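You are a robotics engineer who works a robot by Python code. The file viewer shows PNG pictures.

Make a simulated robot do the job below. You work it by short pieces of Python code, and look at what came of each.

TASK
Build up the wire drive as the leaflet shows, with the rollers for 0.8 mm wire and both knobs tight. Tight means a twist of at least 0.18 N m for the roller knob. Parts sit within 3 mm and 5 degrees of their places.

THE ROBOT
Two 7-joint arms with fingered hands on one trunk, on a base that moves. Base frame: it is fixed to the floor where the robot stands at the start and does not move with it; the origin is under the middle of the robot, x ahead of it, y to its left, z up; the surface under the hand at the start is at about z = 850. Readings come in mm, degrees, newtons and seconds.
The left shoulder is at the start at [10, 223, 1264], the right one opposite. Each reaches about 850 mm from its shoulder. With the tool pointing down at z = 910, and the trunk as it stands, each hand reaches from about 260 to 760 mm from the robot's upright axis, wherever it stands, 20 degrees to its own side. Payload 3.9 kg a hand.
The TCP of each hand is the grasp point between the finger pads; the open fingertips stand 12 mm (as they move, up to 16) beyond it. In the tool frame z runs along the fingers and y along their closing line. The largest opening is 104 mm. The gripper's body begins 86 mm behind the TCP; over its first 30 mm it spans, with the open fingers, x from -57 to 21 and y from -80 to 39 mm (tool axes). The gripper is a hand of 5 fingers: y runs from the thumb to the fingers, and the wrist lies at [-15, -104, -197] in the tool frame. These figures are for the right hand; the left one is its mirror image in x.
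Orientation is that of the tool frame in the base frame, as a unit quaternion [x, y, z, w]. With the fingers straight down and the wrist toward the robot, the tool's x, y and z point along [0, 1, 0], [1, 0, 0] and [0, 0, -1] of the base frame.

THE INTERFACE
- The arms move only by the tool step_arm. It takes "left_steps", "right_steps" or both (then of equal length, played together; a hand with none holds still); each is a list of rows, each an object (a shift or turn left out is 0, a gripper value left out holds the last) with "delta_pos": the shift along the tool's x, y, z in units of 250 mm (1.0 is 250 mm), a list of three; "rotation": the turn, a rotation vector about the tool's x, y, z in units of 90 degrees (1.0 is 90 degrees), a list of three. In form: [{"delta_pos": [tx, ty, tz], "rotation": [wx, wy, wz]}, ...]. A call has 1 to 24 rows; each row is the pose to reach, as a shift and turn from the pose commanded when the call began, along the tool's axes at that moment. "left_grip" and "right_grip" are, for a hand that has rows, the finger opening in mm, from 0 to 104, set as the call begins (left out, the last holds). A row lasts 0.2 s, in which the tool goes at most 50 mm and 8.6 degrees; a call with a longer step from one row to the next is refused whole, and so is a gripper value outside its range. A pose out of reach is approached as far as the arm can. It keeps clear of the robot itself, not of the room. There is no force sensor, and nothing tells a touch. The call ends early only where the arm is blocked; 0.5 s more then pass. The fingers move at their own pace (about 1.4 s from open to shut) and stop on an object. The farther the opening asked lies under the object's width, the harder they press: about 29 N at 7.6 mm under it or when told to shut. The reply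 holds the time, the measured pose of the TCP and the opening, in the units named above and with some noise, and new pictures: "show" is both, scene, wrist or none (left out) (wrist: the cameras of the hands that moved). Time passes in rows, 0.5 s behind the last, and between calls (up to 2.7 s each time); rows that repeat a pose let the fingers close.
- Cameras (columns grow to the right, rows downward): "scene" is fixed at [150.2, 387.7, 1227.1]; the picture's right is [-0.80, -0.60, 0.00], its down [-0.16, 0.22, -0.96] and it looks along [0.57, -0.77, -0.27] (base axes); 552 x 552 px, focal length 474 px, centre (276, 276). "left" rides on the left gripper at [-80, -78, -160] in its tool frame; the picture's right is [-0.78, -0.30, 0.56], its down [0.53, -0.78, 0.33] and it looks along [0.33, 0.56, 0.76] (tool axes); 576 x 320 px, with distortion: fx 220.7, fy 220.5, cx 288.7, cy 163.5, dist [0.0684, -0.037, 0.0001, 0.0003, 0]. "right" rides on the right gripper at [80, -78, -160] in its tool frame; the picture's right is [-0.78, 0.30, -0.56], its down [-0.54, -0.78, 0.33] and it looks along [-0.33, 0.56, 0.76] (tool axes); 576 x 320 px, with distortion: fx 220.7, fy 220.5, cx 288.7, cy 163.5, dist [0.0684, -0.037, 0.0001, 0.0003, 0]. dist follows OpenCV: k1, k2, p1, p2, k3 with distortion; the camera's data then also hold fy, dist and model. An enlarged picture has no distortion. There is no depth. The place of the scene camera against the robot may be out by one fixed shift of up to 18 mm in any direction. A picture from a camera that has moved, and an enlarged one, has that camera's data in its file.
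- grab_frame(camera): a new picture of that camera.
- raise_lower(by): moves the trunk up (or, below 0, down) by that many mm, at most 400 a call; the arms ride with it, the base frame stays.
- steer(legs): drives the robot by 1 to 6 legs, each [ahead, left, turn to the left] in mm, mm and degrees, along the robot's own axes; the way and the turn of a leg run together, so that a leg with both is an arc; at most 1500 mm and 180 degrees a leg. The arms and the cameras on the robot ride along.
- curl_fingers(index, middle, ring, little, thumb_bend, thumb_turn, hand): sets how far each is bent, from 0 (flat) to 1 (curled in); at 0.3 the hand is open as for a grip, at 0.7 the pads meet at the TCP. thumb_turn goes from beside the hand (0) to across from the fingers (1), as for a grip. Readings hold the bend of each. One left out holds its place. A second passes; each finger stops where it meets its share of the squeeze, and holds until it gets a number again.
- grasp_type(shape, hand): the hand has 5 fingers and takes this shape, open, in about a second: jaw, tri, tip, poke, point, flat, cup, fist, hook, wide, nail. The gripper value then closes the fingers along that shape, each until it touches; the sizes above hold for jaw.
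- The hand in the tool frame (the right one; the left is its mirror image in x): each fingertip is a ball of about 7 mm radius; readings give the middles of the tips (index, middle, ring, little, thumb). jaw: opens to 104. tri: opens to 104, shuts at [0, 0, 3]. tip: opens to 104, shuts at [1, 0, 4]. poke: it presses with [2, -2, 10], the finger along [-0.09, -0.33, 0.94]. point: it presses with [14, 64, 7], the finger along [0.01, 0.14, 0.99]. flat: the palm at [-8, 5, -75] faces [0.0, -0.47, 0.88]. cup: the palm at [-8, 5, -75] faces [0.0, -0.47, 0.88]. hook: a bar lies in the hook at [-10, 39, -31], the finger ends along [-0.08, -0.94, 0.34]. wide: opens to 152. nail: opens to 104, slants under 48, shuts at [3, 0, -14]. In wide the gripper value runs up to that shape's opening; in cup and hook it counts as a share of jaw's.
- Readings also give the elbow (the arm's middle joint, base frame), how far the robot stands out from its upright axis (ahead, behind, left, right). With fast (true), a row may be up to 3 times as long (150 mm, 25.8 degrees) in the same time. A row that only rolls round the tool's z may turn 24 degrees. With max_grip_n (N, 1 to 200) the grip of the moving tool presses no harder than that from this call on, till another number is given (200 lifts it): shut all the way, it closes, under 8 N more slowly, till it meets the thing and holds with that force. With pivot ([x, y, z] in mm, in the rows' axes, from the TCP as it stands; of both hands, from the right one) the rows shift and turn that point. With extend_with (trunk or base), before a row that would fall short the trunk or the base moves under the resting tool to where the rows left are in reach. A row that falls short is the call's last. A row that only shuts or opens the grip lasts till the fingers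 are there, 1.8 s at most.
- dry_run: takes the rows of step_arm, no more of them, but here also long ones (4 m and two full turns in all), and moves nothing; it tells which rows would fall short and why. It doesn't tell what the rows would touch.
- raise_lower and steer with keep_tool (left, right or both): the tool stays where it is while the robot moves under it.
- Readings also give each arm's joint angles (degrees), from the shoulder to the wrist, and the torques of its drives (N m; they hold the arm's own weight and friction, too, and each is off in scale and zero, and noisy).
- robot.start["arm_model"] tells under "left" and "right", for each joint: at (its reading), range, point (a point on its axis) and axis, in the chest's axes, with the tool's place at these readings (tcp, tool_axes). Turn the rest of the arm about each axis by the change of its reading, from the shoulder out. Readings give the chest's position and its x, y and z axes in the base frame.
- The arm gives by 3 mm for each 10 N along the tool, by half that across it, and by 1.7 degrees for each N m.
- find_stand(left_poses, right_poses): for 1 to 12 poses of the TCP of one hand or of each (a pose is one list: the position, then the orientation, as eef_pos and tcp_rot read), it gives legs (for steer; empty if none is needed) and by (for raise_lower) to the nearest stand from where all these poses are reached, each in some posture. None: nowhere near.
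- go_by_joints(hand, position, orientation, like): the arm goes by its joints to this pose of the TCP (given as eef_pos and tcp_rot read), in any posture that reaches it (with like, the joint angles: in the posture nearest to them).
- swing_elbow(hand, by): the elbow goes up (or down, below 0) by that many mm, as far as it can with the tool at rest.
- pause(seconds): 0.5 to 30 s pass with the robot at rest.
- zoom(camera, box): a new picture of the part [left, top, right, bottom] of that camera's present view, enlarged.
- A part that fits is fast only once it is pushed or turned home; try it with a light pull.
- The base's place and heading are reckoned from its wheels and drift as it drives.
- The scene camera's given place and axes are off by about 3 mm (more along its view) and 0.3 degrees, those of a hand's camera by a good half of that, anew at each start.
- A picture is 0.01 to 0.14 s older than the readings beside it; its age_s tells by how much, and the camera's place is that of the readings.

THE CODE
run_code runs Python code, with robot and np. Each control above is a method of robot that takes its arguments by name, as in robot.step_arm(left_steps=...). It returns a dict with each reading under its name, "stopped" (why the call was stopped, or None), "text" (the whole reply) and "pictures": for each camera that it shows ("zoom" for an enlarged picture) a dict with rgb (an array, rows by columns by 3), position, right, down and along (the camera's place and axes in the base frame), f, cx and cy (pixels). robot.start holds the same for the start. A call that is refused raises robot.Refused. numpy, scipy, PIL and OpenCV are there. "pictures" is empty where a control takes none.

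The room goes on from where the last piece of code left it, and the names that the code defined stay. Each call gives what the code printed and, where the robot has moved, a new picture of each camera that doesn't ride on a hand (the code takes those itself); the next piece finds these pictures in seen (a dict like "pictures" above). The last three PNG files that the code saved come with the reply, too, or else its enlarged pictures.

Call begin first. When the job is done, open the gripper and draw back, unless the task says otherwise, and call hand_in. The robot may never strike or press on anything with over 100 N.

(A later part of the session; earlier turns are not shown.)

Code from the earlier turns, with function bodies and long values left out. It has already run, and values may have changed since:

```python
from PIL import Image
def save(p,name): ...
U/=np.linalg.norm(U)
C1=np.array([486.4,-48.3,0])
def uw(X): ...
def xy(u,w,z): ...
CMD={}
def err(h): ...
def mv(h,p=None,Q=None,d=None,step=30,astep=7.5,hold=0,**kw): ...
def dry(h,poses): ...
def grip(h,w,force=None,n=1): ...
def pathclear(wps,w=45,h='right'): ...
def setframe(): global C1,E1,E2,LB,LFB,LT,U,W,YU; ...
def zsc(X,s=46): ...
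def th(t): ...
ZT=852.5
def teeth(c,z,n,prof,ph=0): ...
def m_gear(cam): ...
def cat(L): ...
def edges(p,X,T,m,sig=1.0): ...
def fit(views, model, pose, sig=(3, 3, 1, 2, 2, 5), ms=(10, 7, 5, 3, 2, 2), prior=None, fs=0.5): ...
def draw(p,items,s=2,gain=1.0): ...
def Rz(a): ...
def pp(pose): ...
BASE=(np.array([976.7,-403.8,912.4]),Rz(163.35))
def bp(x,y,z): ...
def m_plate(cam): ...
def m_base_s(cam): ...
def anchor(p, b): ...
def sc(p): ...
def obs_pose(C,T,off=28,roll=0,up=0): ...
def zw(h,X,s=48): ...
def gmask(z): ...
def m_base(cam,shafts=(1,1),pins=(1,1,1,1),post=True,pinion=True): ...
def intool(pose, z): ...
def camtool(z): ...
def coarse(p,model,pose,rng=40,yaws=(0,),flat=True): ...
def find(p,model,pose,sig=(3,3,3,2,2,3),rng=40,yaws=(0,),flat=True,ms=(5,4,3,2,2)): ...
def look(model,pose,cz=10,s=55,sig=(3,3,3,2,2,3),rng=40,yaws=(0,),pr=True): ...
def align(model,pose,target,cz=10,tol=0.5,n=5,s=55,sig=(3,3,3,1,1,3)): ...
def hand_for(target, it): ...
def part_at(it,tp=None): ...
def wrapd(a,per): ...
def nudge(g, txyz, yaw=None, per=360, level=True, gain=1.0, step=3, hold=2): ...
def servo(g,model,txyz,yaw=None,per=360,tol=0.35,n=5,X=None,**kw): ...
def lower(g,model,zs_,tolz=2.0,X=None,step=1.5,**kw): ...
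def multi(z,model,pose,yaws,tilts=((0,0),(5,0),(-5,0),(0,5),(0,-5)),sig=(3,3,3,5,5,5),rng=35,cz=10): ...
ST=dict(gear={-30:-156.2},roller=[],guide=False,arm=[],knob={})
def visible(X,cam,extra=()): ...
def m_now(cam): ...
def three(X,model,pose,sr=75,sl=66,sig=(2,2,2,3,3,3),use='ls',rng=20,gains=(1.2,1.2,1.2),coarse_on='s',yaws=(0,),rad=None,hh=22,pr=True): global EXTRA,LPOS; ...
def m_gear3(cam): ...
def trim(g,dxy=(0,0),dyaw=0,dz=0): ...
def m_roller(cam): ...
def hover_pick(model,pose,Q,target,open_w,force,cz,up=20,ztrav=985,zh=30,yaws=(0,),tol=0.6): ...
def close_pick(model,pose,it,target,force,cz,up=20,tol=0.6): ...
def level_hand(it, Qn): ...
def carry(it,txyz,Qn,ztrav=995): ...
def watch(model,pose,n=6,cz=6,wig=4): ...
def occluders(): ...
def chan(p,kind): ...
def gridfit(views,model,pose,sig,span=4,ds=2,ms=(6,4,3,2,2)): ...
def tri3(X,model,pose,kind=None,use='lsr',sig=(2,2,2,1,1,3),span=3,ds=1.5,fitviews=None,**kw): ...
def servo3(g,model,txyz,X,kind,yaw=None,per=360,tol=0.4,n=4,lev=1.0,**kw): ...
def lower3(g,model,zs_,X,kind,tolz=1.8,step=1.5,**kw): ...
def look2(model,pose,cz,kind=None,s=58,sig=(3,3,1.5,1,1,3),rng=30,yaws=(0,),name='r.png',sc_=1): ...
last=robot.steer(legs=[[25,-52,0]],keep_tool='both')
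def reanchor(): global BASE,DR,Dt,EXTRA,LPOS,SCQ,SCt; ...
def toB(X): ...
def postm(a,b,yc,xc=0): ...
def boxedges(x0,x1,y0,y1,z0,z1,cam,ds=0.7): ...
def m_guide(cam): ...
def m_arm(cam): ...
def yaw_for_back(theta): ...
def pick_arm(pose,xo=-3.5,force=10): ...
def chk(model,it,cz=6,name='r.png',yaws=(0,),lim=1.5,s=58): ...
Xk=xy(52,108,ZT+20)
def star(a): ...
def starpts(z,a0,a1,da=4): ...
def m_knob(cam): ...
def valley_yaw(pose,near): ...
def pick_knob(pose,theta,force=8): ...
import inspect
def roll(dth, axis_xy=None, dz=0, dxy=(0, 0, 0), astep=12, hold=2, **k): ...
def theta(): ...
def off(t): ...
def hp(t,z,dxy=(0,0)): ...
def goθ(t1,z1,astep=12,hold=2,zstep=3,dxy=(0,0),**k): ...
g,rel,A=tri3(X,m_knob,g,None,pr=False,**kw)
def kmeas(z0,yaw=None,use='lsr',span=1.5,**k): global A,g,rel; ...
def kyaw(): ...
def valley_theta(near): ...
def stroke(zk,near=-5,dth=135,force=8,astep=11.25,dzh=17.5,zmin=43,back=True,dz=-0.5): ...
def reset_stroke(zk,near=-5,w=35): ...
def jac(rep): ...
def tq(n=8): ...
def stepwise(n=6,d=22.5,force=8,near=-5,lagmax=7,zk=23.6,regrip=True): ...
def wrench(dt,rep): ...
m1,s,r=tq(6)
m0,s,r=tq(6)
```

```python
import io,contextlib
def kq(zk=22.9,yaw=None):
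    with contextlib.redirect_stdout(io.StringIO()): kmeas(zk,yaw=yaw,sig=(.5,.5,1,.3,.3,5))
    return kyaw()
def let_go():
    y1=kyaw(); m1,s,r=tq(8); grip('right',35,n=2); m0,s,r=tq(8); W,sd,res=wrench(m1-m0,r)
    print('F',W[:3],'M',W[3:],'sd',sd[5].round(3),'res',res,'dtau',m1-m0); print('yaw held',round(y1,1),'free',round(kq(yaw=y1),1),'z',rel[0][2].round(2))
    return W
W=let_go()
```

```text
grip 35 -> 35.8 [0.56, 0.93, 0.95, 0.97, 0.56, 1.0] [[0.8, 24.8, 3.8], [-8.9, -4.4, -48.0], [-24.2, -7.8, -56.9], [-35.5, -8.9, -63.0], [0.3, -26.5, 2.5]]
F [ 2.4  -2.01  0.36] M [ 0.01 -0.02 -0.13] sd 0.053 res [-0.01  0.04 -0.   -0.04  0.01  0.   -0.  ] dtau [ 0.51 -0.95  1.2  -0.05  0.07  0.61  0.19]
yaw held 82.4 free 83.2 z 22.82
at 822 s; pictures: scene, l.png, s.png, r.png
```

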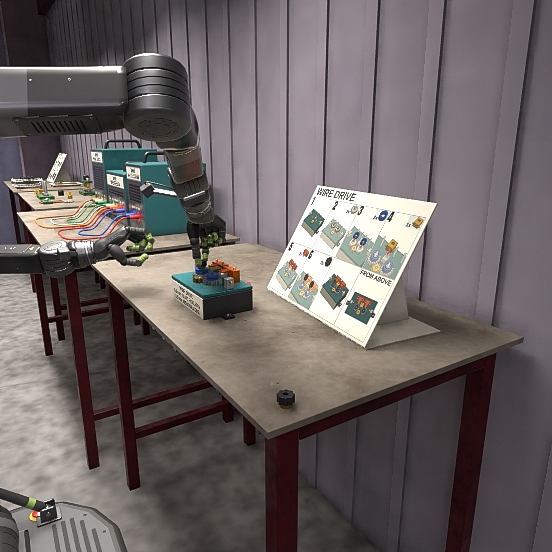

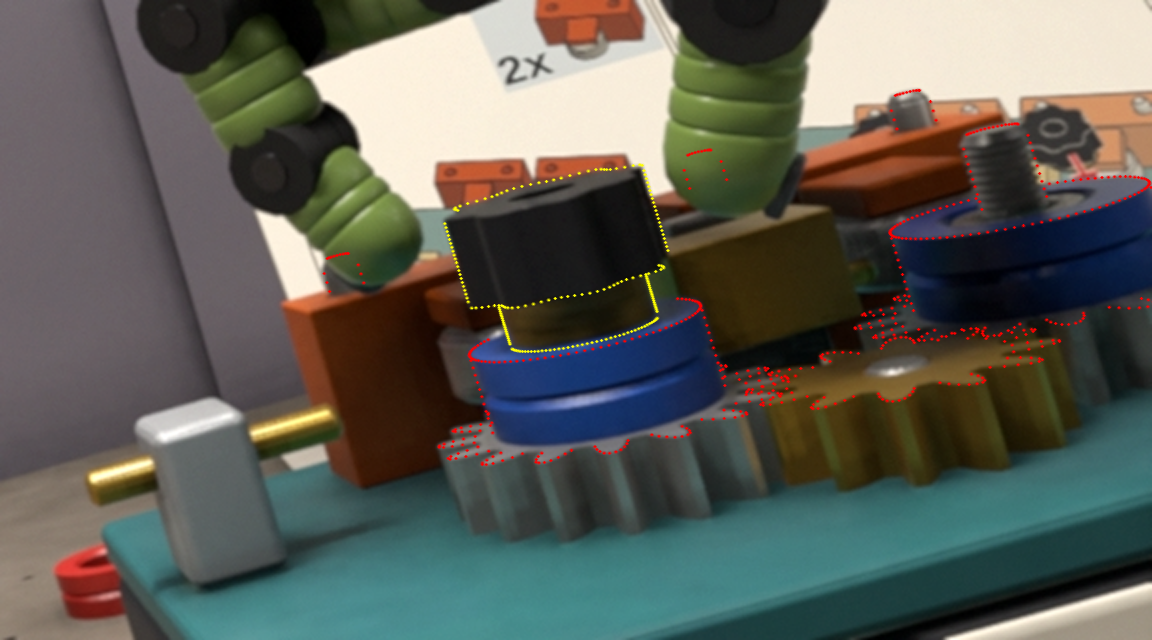

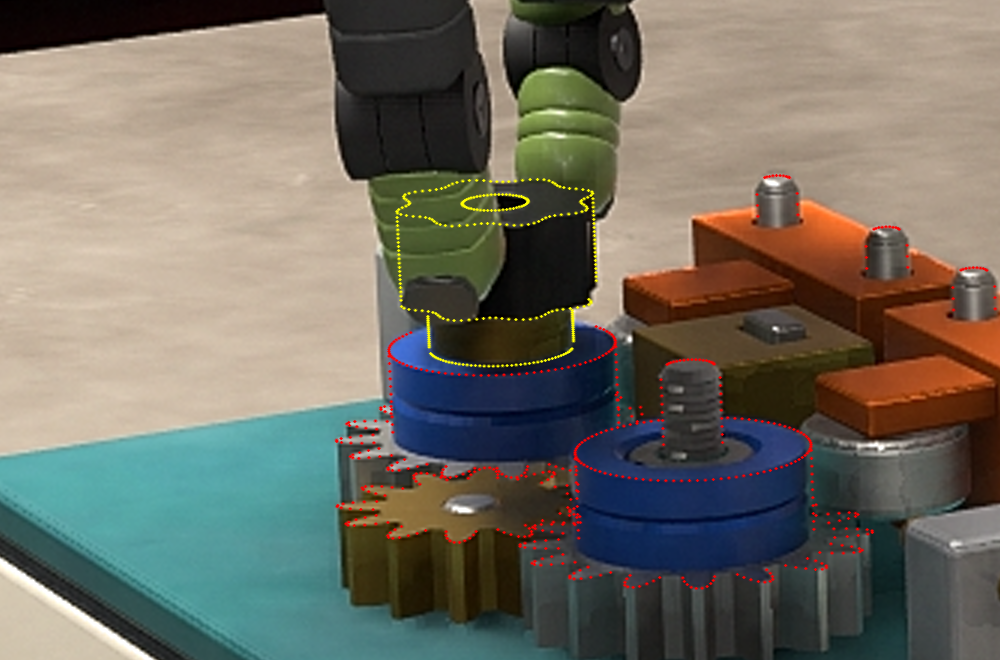

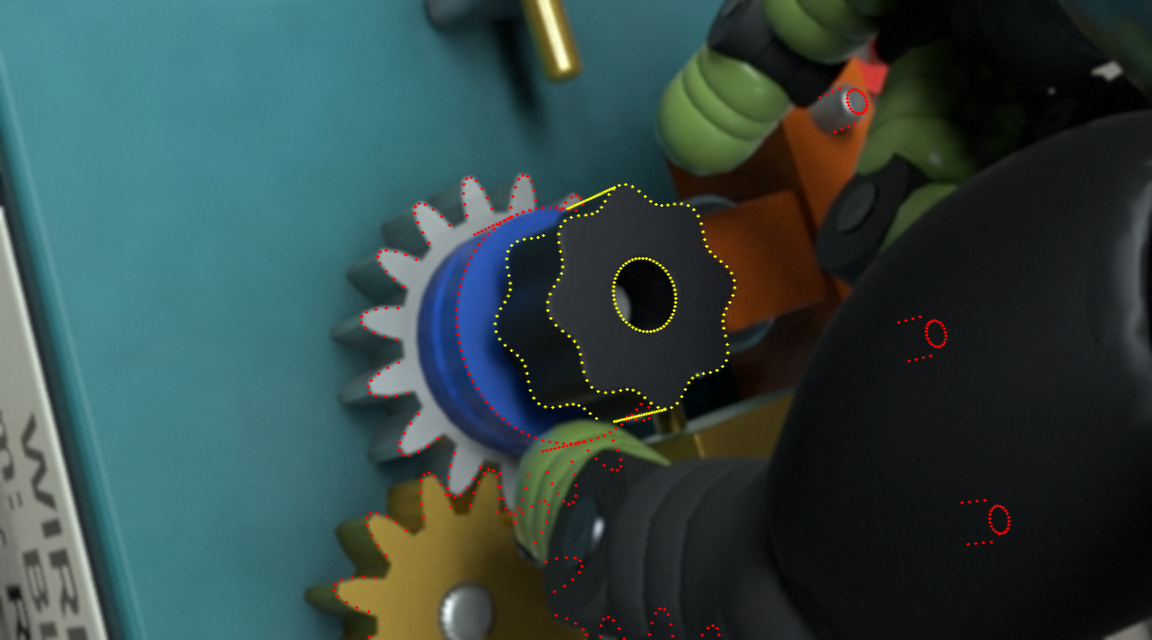

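```python
def tighten(d=20,force=18,near=70,zh=42.5,pre=0):
    y0=kyaw(); t0=valley_theta(near)-pre
    goθ(t0,zh,astep=12,hold=2); grip('right',0,force=force,n=4)
    goθ(t0+d,zh,astep=4,hold=2); print('w',last['right_width'],last['right_fingertips'][0],last['right_fingertips'][4],'err',err('right'))
    y=kq(yaw=y0-d*0.4); print('hand turned',d,'knob turned',round(wrapd(y0-y,90),1))
    for f in 'lsr': Image.open(f+'.png').save('t'+f+'.png')
    W=let_go()
    for f in 'lsr': Image.open('t'+f+'.png').save(f+'.png')
    return W
W=tighten()
```

```text
grip 0 -> 17.1 [0.64, 1.0, 1.0, 1.0, 0.61, 1.0] [[0.2, 13.5, 4.0], [-8.5, -3.8, -58.2], [-24.8, -5.5, -65.2], [-36.9, -6.5, -69.9], [-0.3, -18.6, 3.3]]
w 16.3 [2.0, 14.8, 4.2] [-2.7, -18.6, 3.2] err (array([ 0.43, -0.41, -0.1 ]), array([-0.13, -0.09,  0.62]))
hand turned 20 knob turned 6.7
grip 35 -> 35.4 [0.56, 0.93, 0.96, 0.96, 0.57, 1.0] [[-0.6, 25.2, 3.5], [-8.8, -3.3, -48.5], [-24.8, -7.1, -56.3], [-36.2, -7.1, -61.7], [0.2, -25.8, 2.7]]
F [ 1.71  1.04 -0.4 ] M [-0.01  0.03 -0.21] sd 0.047 res [-0.06 -0.13  0.02  0.   -0.01 -0.01  0.  ] dtau [-0.72 -0.87  0.09  0.63  0.35  0.16  0.17]
yaw held 76.4 free 71.1 z 22.77
at 838 s; pictures: scene, l.png, s.png, r.png
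```

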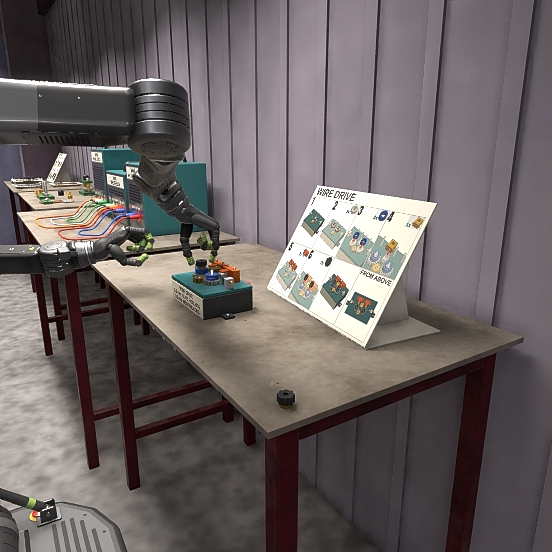

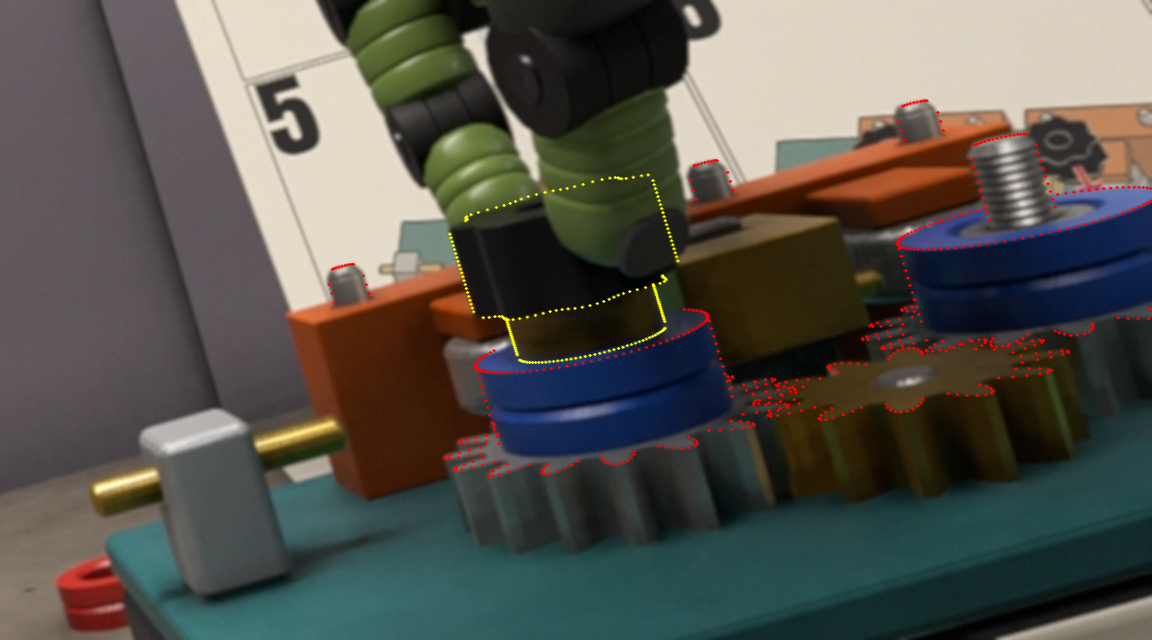

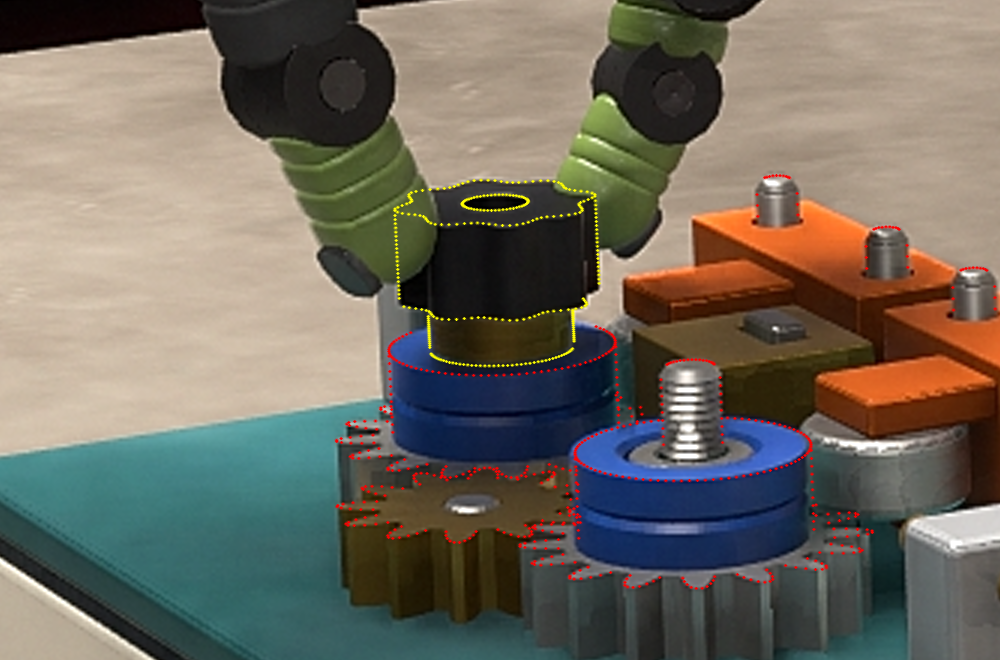

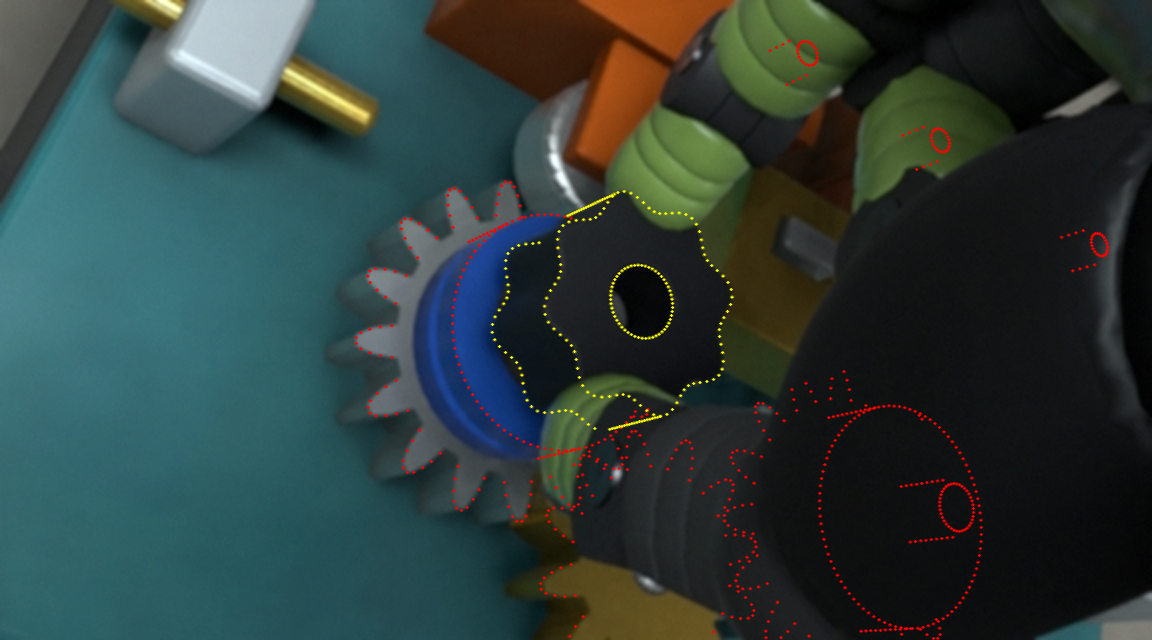

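```python
print(kq(yaw=72),kq(yaw=76))
W=tighten(d=24,force=25,near=80,zh=42)
```

```text
71.0481956696744 71.13130847697013
grip 0 -> 18.0 [0.63, 0.99, 1.0, 1.0, 0.62, 1.0] [[-0.2, 15.7, 3.9], [-8.0, -4.2, -55.8], [-24.6, -7.3, -62.6], [-34.8, -6.7, -69.1], [-1.0, -18.1, 3.4]]
w 16.8 [1.3, 14.5, 3.8] [-6.0, -17.9, 2.1] err (array([ 1.55, -2.2 , -1.3 ]), array([ 0.07, -0.14,  0.74]))
hand turned 24 knob turned 2.5
grip 35 -> 35.6 [0.56, 0.93, 0.95, 0.96, 0.55, 1.0] [[-0.5, 24.7, 3.5], [-9.2, -4.5, -47.6], [-25.7, -6.2, -55.9], [-36.8, -8.1, -61.6], [-0.3, -26.1, 2.8]]
F [-2.19  1.67  0.7 ] M [ 0.   -0.03 -0.35] sd 0.048 res [ 0.08  0.14 -0.03  0.04  0.    0.01  0.  ] dtau [ 0.13  1.61 -0.59 -0.5   0.24 -0.75  0.2 ]
yaw held 68.6 free 69.8 z 22.74
at 852 s; pictures: scene, l.png, s.png, r.png
```

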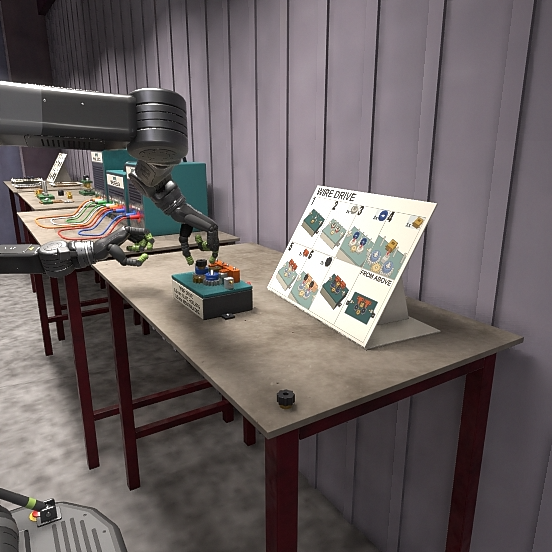

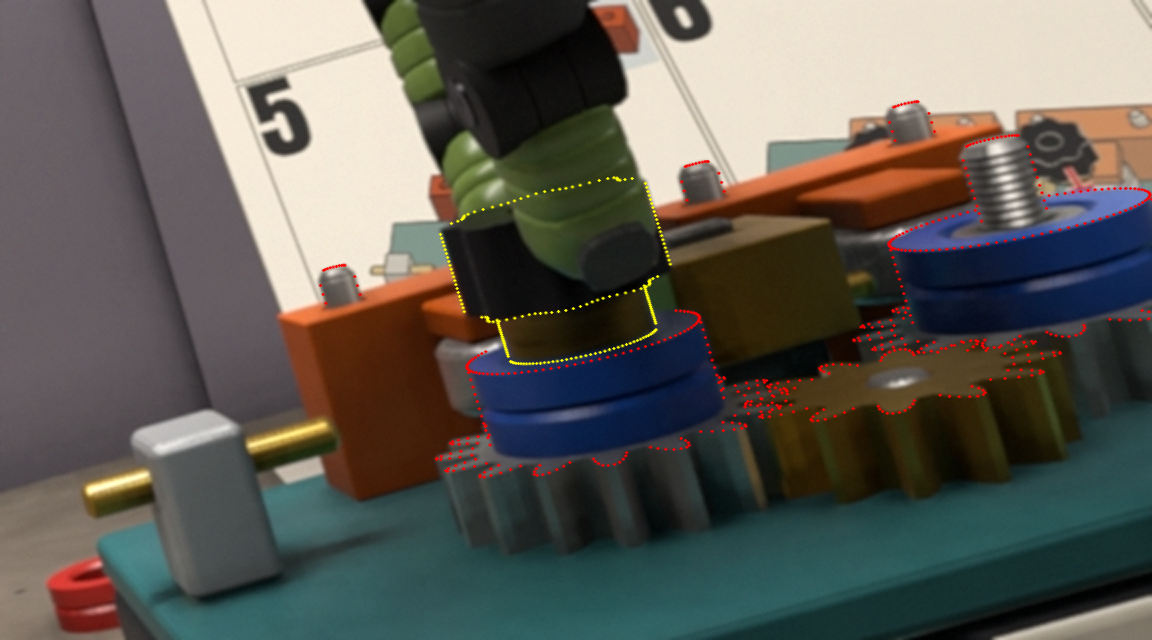

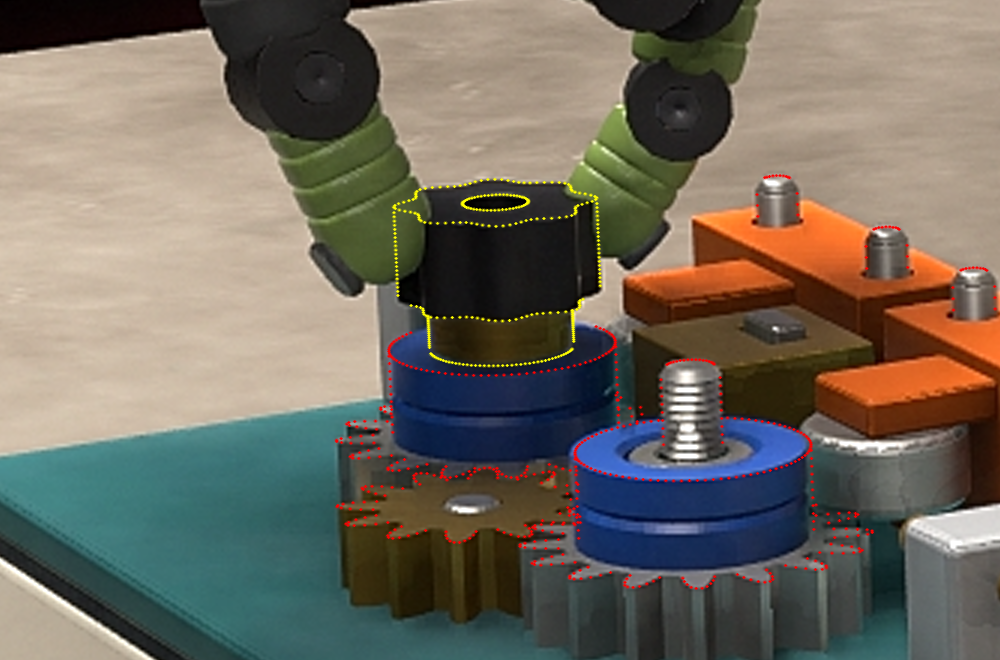

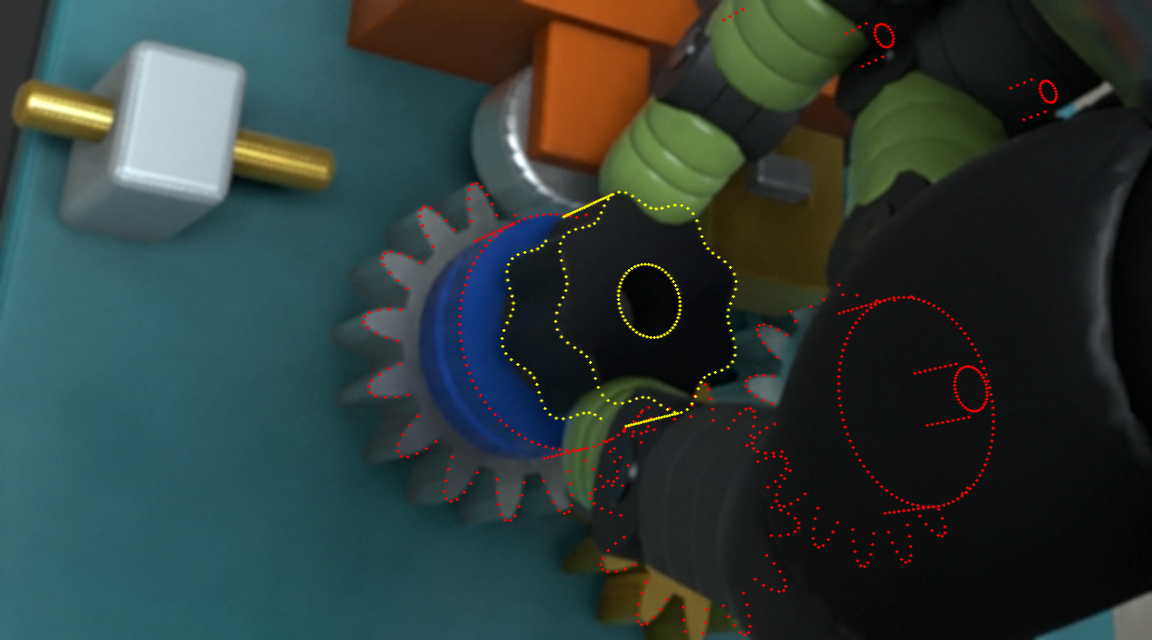

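```python
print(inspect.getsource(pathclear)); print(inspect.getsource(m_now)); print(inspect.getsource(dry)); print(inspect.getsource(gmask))
mv('right',d=[0,0,30],step=6,hold=1)
ST['knob'][-30]=22.8; KL=(g[0].copy(),g[1])
print(uw(CMD['right'][0]),theta(),last['right_elbow'],uw(last['right_elbow']))
Xk=xy(47,48,ZT)
save(zsc(Xk+[0,0,10],35),'s.png')
```

```text
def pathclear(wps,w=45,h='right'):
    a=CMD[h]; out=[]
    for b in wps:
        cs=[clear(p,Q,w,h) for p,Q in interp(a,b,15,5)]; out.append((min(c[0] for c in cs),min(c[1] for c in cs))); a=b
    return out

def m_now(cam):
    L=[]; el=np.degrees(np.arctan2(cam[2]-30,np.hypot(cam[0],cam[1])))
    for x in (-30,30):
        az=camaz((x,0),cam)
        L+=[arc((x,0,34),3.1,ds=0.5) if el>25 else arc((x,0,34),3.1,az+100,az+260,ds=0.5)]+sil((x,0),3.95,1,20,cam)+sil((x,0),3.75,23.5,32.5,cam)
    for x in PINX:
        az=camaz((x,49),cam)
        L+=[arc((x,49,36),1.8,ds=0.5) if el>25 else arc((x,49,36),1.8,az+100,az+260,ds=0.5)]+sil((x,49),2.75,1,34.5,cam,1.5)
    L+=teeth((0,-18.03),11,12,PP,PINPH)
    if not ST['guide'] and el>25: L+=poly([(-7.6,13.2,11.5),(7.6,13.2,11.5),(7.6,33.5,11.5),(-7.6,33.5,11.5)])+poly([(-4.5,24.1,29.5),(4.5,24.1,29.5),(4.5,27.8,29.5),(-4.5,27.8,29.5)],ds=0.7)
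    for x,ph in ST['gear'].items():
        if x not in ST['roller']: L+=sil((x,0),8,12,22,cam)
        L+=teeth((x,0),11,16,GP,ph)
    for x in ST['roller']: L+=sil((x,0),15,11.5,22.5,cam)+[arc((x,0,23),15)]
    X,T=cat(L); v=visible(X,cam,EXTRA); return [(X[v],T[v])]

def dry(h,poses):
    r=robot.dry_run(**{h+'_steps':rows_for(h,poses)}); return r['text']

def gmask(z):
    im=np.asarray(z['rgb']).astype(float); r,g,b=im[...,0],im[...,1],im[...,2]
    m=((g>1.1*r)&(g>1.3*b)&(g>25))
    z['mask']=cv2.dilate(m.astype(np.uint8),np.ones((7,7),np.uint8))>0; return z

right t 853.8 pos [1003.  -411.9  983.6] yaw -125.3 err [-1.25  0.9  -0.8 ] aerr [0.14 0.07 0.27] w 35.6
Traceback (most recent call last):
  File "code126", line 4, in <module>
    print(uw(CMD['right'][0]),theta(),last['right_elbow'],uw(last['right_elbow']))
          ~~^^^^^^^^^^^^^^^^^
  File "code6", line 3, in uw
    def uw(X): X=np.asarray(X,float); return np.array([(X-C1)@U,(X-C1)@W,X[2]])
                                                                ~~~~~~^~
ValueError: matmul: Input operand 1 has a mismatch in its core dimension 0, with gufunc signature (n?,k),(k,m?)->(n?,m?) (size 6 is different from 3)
at 854 s; pictures: scene
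```

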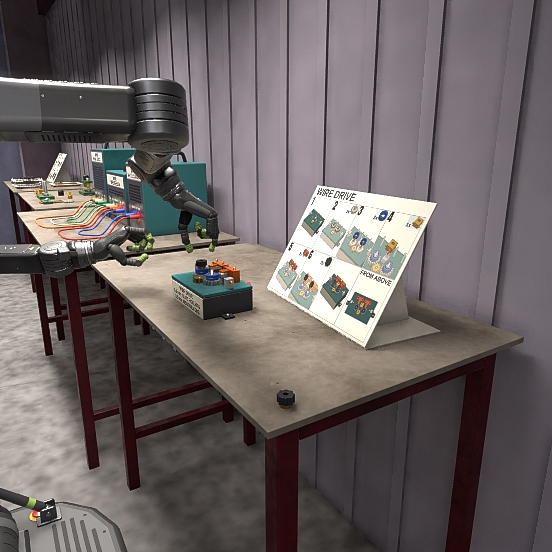

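```python
import types,dis
used={}
def gl(co):
    s=set(i.argval for i in dis.get_instructions(co) if i.opname=='LOAD_GLOBAL')
    for c in co.co_consts:
        if isinstance(c,types.CodeType): s|=gl(c)
    return s
G=globals()
for n,f_ in list(G.items()):
    if isinstance(f_,types.FunctionType):
        for nm in gl(f_.__code__): used.setdefault(nm,[]).append(n)
for nm in 'W J m s r z p P X A C OT OX OY SX ZH AM TQ KL REH off hp roll theta tq jac stroke kq kmeas wrench m0 m1 d k tcp f G g rel zk zh y0 i'.split():
    if nm in used: print(nm,used[nm])
print(U,C1,YU)
print(BASE[1].apply([0,1,0]))
```

```text
W ['uw', 'xy']
OT ['off']
OX ['off']
OY ['off']
SX ['hp', 'kmeas']
ZH ['stepwise']
AM ['fk', 'jac']
TQ ['stroke']
off ['hp']
hp ['goθ']
theta ['goθ', 'stroke', 'stepwise']
tq ['stepwise', 'let_go']
jac ['wrench']
kq ['let_go', 'tighten']
kmeas ['stroke', 'reset_stroke', 'stepwise', 'kq']
wrench ['let_go']
G ['zat']
g ['kmeas']
rel ['kmeas', 'kyaw', 'reset_stroke', 'stepwise', 'let_go']
[ 0.96 -0.29  0.  ] [ 511.87 -108.54   -0.  ] -16.97581770096899
[-0.29 -0.96  0.  ]
at 854 s; pictures: none, as the robot has not moved
```

```python
W=np.array([U[1],-U[0],0.]); print(W,uw(BASE[0]),uw(CMD['left'][0]))
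print(used.get('fk'),used.get('zat'))
```

```text
[-0.29 -0.96  0.  ] [529.78 146.1  912.4 ] [671.92  66.76 952.6 ]
None ['zw']
at 854 s; pictures: none, as the robot has not moved
```

```python
def G(cam): return robot.grab_frame(camera=cam)['pictures'][cam]
AM=robot.start['arm_model']; AMR=AM['right']
exec(inspect.getsource(jac).replace("AM[","AMR["))
print(uw(CMD['right'][0]),theta(),uw(last['right_elbow']))
Xk=xy(47,48,ZT)
save(zsc(Xk+[0,0,10],35),'s.png')
Q=th(95)
wps=[(xy(365,145,985),Q),(xy(200,100,950),Q),(Xk+Q.apply([-18,8,0])+[0,0,925-ZT],Q)]
print(pathclear(wps))
print(dry('right',wps))
```

```text
[559.76 147.25 984.4 ] 108.56869152302988 [ 294.    -29.25 1262.4 ]
[(164, 403), (165, 409), (172, 454)]
every row is in reach
right fingertips at the last pose, as now bent (base frame): [[512.0, -194.0, 922.0], [515.0, -164.0, 973.0], [501.0, -155.0, 981.0], [491.0, -150.0, 988.0], [531.0, -146.0, 923.0]]
at 854 s; pictures: scene, s.png
```

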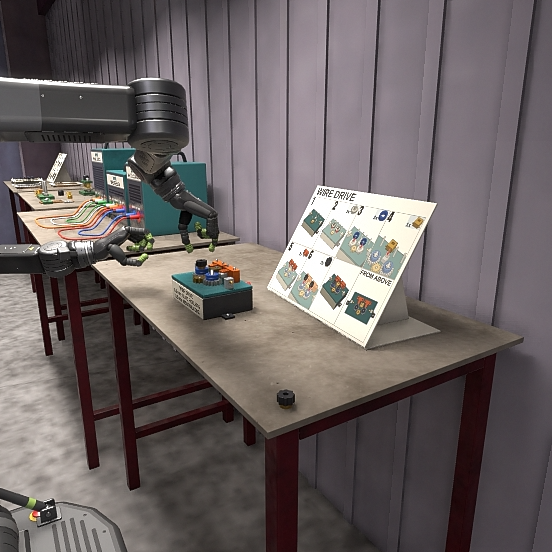

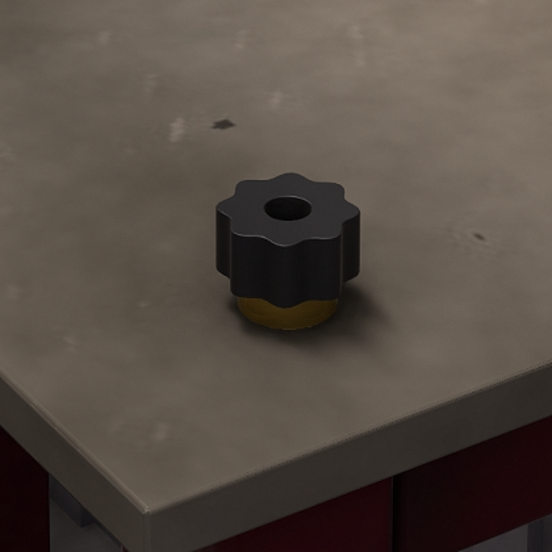

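```python
for p_,Q_ in wps: mv('right',p_,Q_,step=25)
mv('right',hold=2); print(uw(last['right_elbow']))
zz=zw('right',Xk+[0,0,14],55)
save(zz,'r.png')
```

```text
right t 856.6 pos [ 818.1 -355.   985. ] yaw -111.8 err [-0.53 -1.21  0.  ] aerr [-0.09  0.13  0.19] w 35.6
right t 858.7 pos [ 673.5 -263.1  949.2] yaw -111.8 err [-0.46 -0.52 -0.8 ] aerr [0.02 0.11 0.19] w 35.6
right t 860.8 pos [ 520.5 -170.6  926.6] yaw -111.8 err [-2.62 -1.75  1.6 ] aerr [0.02 0.11 0.19] w 35.6
right t 862.2 pos [ 520.1 -171.5  926.5] yaw -111.9 err [-3.02 -2.65  1.5 ] aerr [0.02 0.11 0.07] w 35.6
[  42.32 -318.05 1260.7 ]
at 862 s; pictures: scene, r.png
```

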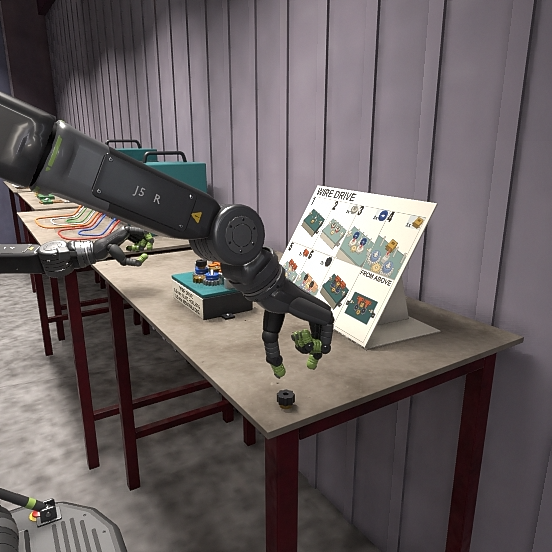

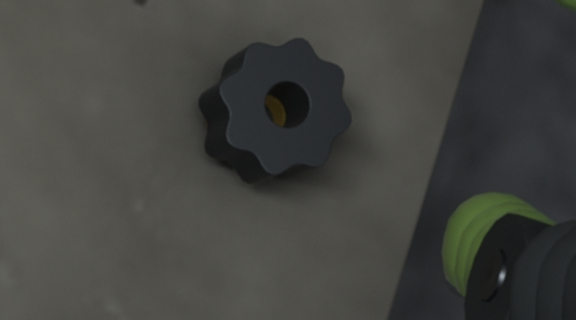

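```python
z,pose,it=look2(m_knob,(Xk,Rz(0)),14,s=55,sig=(4,4,1,.5,.5,4),rng=75,yaws=range(0,45,5))
print(uw(pose[0]),YU-valley_yaw(pose,YU-105))
```

```text
   t [ 544.53 -177.14  851.68] tilt(xy) [0.43 0.48] yaw 37.04 [0.83] in tool [24.66 -3.02 73.45] tilt [-0.11  0.58]
[ 51.27  56.07 851.68] 103.48707771604631
at 862 s; pictures: r.png
```

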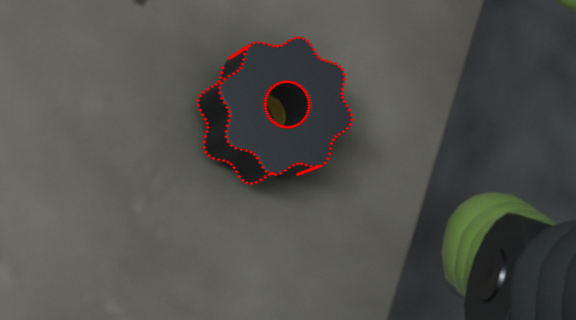

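```python
g,it=pick_knob(pose,103.5,force=8)
print(it[0],it[1].as_euler('zyx',degrees=True))
```

```text
theta 103.48707771604631
grip 38 -> 36.7 [0.55, 0.93, 0.95, 0.96, 0.55, 1.0] [[0.2, 25.9, 3.7], [-9.2, -4.5, -47.6], [-25.4, -7.4, -54.9], [-36.3, -7.8, -62.0], [-1.1, -27.3, 2.8]]
right t 864.0 pos [ 544.1 -180.9  891. ] yaw -120.1 err [-0.19 -3.55  0.02] aerr [-0.03 -0.11  0.33] w 37.1
   t [ 545.05 -175.88  851.75] tilt(xy) [0.61 0.28] yaw 36.97 [0.79] in tool [-0.13 -3.42 38.96] tilt [-0.5   0.58]
right t 865.3 pos [ 544.6 -176.9  871.9] yaw -120.1 err [-1.08 -2.36  0.57] aerr [-0.03 -0.11  0.33] w 37.1
   t [ 543.14 -176.57  852.21] tilt(xy) [0.65 0.22] yaw 36.95 [0.8] in tool [ 0.85  1.21 19.5 ]
   t [ 544.5  -176.23  852.76] tilt(xy) [0.56 0.13] yaw 37.00 [0.81] in tool [ 0.51 -0.1  17.43]
[ 67.02   0.4  179.5 ]
grip 0 -> 21.7 [0.63, 0.99, 1.0, 1.0, 0.61, 1.0] [[0.1, 15.7, 3.7], [-8.2, -2.9, -56.8], [-25.0, -5.7, -64.1], [-37.3, -6.0, -68.8], [0.2, -20.4, 3.2]]
right t 869.1 pos [ 543.6 -178.3  874.8] yaw -120.1 err [-1.96 -2.08  0.67] aerr [ 0.11 -0.03  0.33] w 21.7
869.1 in tool [ 0.59 -0.95 17.4 ] tilt [-0.5   1.09] [0.64] 21.7 [[0.1, 15.7, 3.7], [-8.8, -2.3, -58.9], [0.2, -20.4, 3.2]]
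871.9 in tool [ 0.59 -0.96 17.45] tilt [-0.47  1.1 ] [0.64] 21.7 [[0.1, 15.7, 3.7], [-8.8, -2.3, -58.9], [0.2, -20.4, 3.2]]
874.7 in tool [ 0.35 -0.44 17.18] tilt [-0.6   1.25] [0.63] 21.7 [[0.1, 15.7, 3.7], [-8.8, -2.3, -58.9], [0.2, -20.4, 3.2]]
877.5 in tool [ 0.39 -0.65 17.18] tilt [-0.53  1.2 ] [0.62] 21.7 [[0.1, 15.7, 3.7], [-8.8, -2.3, -58.9], [0.2, -20.4, 3.2]]
[ 0.39 -0.65 17.18] [ 63.22   0.53 178.8 ]
at 877 s; pictures: scene, r.png, s.png
```

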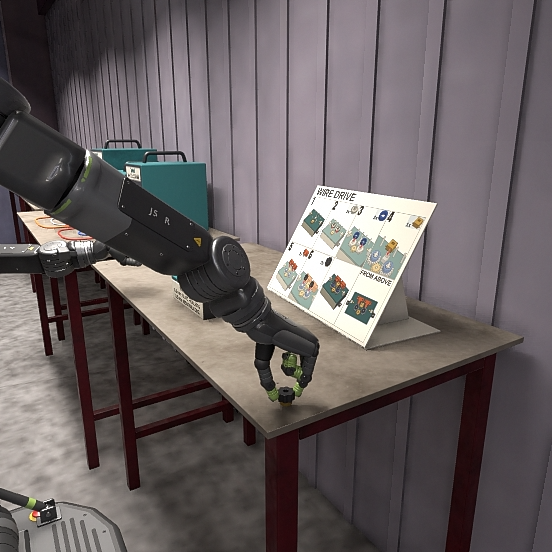

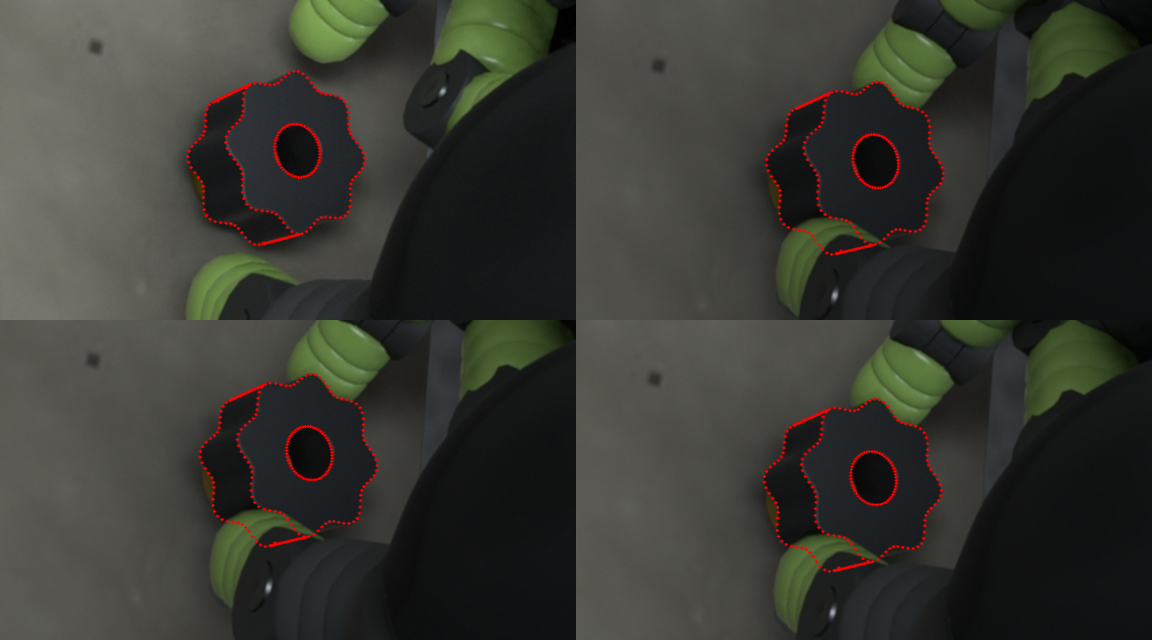

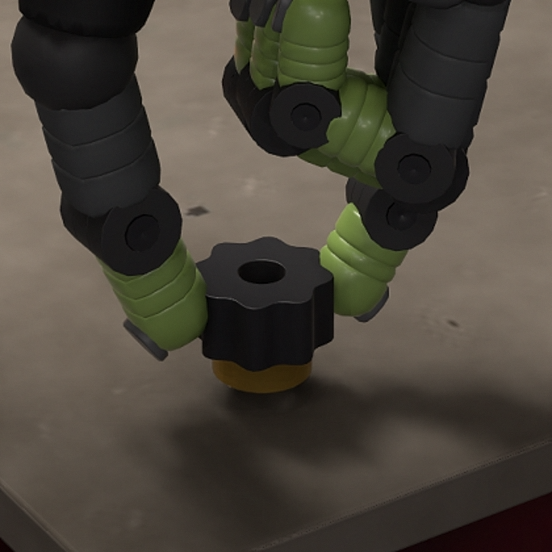

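```python
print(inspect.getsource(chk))
Q=CMD['right'][1]
mv('right',d=[0,0,15],step=5)
mv('right',xy(345,140,900),th(95),step=15,hold=2)
g,it2=None,None
r_=chk(m_knob,it,14,2.5); print(r_ if not isinstance(r_,tuple) else len(r_))
```

```text
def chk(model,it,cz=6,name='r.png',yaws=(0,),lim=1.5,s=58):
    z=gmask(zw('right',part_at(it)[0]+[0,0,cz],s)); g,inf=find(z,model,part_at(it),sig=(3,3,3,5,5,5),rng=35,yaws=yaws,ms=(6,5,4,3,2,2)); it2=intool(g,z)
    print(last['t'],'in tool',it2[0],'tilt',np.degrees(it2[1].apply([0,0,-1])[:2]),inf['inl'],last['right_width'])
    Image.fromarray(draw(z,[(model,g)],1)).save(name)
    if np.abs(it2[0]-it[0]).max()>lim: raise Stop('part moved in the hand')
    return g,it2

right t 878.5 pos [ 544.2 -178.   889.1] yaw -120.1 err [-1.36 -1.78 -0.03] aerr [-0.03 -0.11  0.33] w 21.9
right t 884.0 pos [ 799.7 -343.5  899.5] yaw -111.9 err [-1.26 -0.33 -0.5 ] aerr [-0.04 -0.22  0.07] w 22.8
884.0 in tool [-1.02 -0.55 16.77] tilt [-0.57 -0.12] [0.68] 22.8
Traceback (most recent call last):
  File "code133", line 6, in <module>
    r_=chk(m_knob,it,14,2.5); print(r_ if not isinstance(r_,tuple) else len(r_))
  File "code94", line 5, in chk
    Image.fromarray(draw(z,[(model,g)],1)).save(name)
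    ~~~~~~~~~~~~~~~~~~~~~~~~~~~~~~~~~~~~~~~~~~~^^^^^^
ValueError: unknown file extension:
at 884 s; pictures: scene, 1940_zoom.png
```

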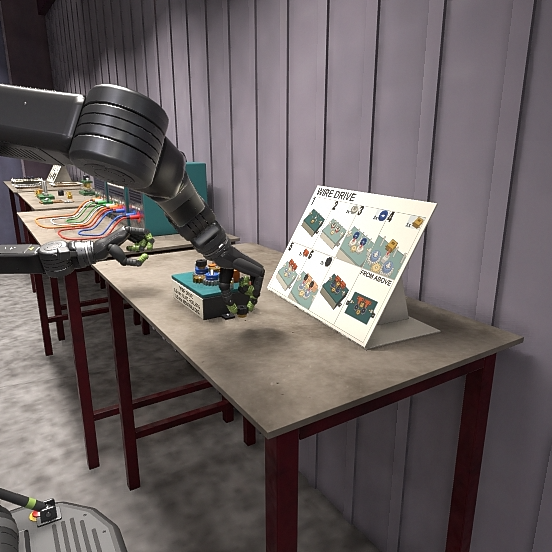

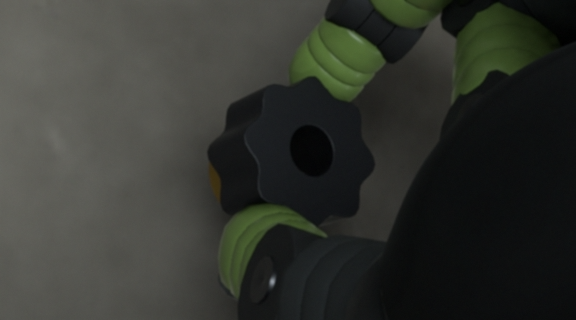

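```python
for i in range(3):
    mv('right',d=[0,0,4],step=2,hold=3,quiet=True)
    g,it=chk(m_knob,it,cz=14,lim=2.5); print(it[1].as_euler('zyx',degrees=True),last['right_fingertips'][0],last['right_fingertips'][4])
save(zsc(g[0]+[0,0,20],30),'s.png')
```

```text
885.2 in tool [-0.88 -1.14 17.02] tilt [-0.43 -0.25] [0.71] 22.8
[  62.95    0.43 -179.75] [-0.2, 16.3, 3.9] [-0.4, -18.6, 1.7]
886.3 in tool [-1.18 -0.76 16.77] tilt [-0.57 -0.21] [0.7] 22.8
[  62.9     0.57 -179.79] [-0.2, 16.3, 3.9] [-0.4, -18.6, 1.7]
887.4 in tool [-0.55 -0.32 16.86] tilt [-0.38 -0.07] [0.7] 22.8
[  63.15    0.38 -179.93] [-0.2, 16.3, 3.9] [-0.4, -18.6, 1.7]
at 887 s; pictures: scene, r.png, s.png
```

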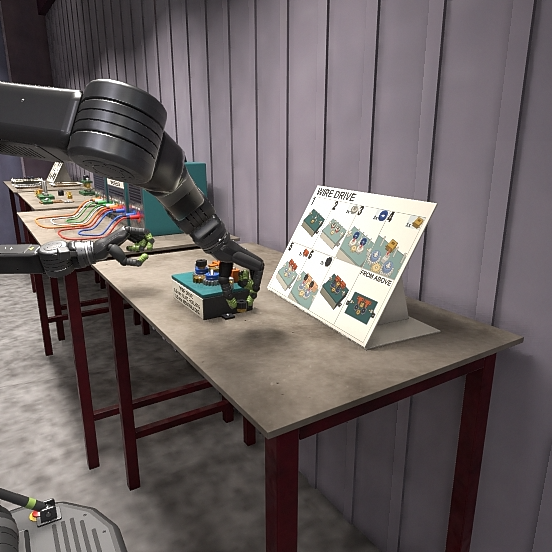

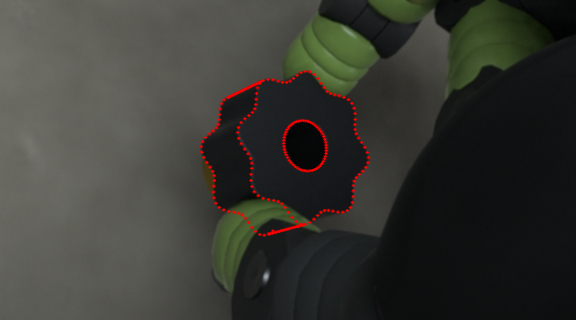

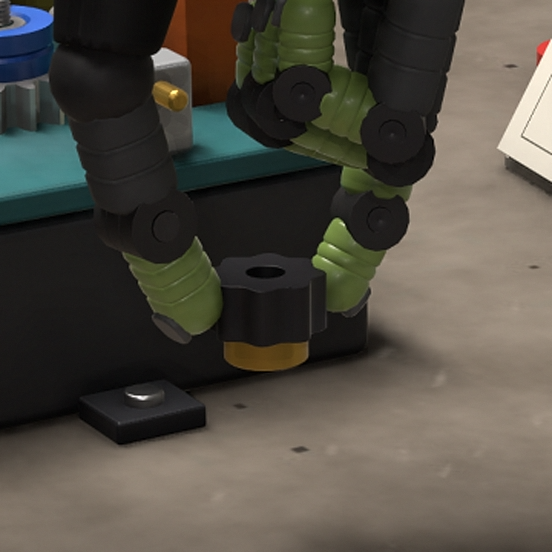

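```python
SX=30
mv('right',xy(365,145,985),th(85),step=10)
P=hp(70,72)[0]; mv('right',P,th(70),step=10,hold=2)
goθ(70,60,zstep=3)
g=part_at(it)
X=bp(30,0,38)
kw=dict(sig=(2,2,2,1,1,2),sl=60,sr=80,rad=12,hh=20)
g,rel,A=tri3(X,m_knob,g,None,**kw); print(rel[0]-toB(CMD['right'][0]))
```

```text
right t 889.4 pos [ 817.8 -354.1  986. ] yaw -101.9 err [-0.83 -0.31  1.  ] aerr [0.   0.   0.04] w 22.2
right t 892.7 pos [ 946.8 -396.8  983.9] yaw -86.7 err [-0.55 -0.35 -0.5 ] aerr [0.34 0.12 0.3 ] w 22.2
  base l [-0.64 -0.48  1.18] [0.51];  base s [0.02 0.02 0.  ] [0.7];  base r [1.3  0.55 0.51] [0.43];
  part in base: t [29.02  0.8  42.8 ] tilt(xy) [-1.04  0.91] yaw -96.63 [0.19, 0.47, 0.46] [0.05 0.05 0.02 0.15 0.14 0.35]
[ -0.2   -1.26 -17.2 ]
at 894 s; pictures: scene, l.png, s.png, r.png
```

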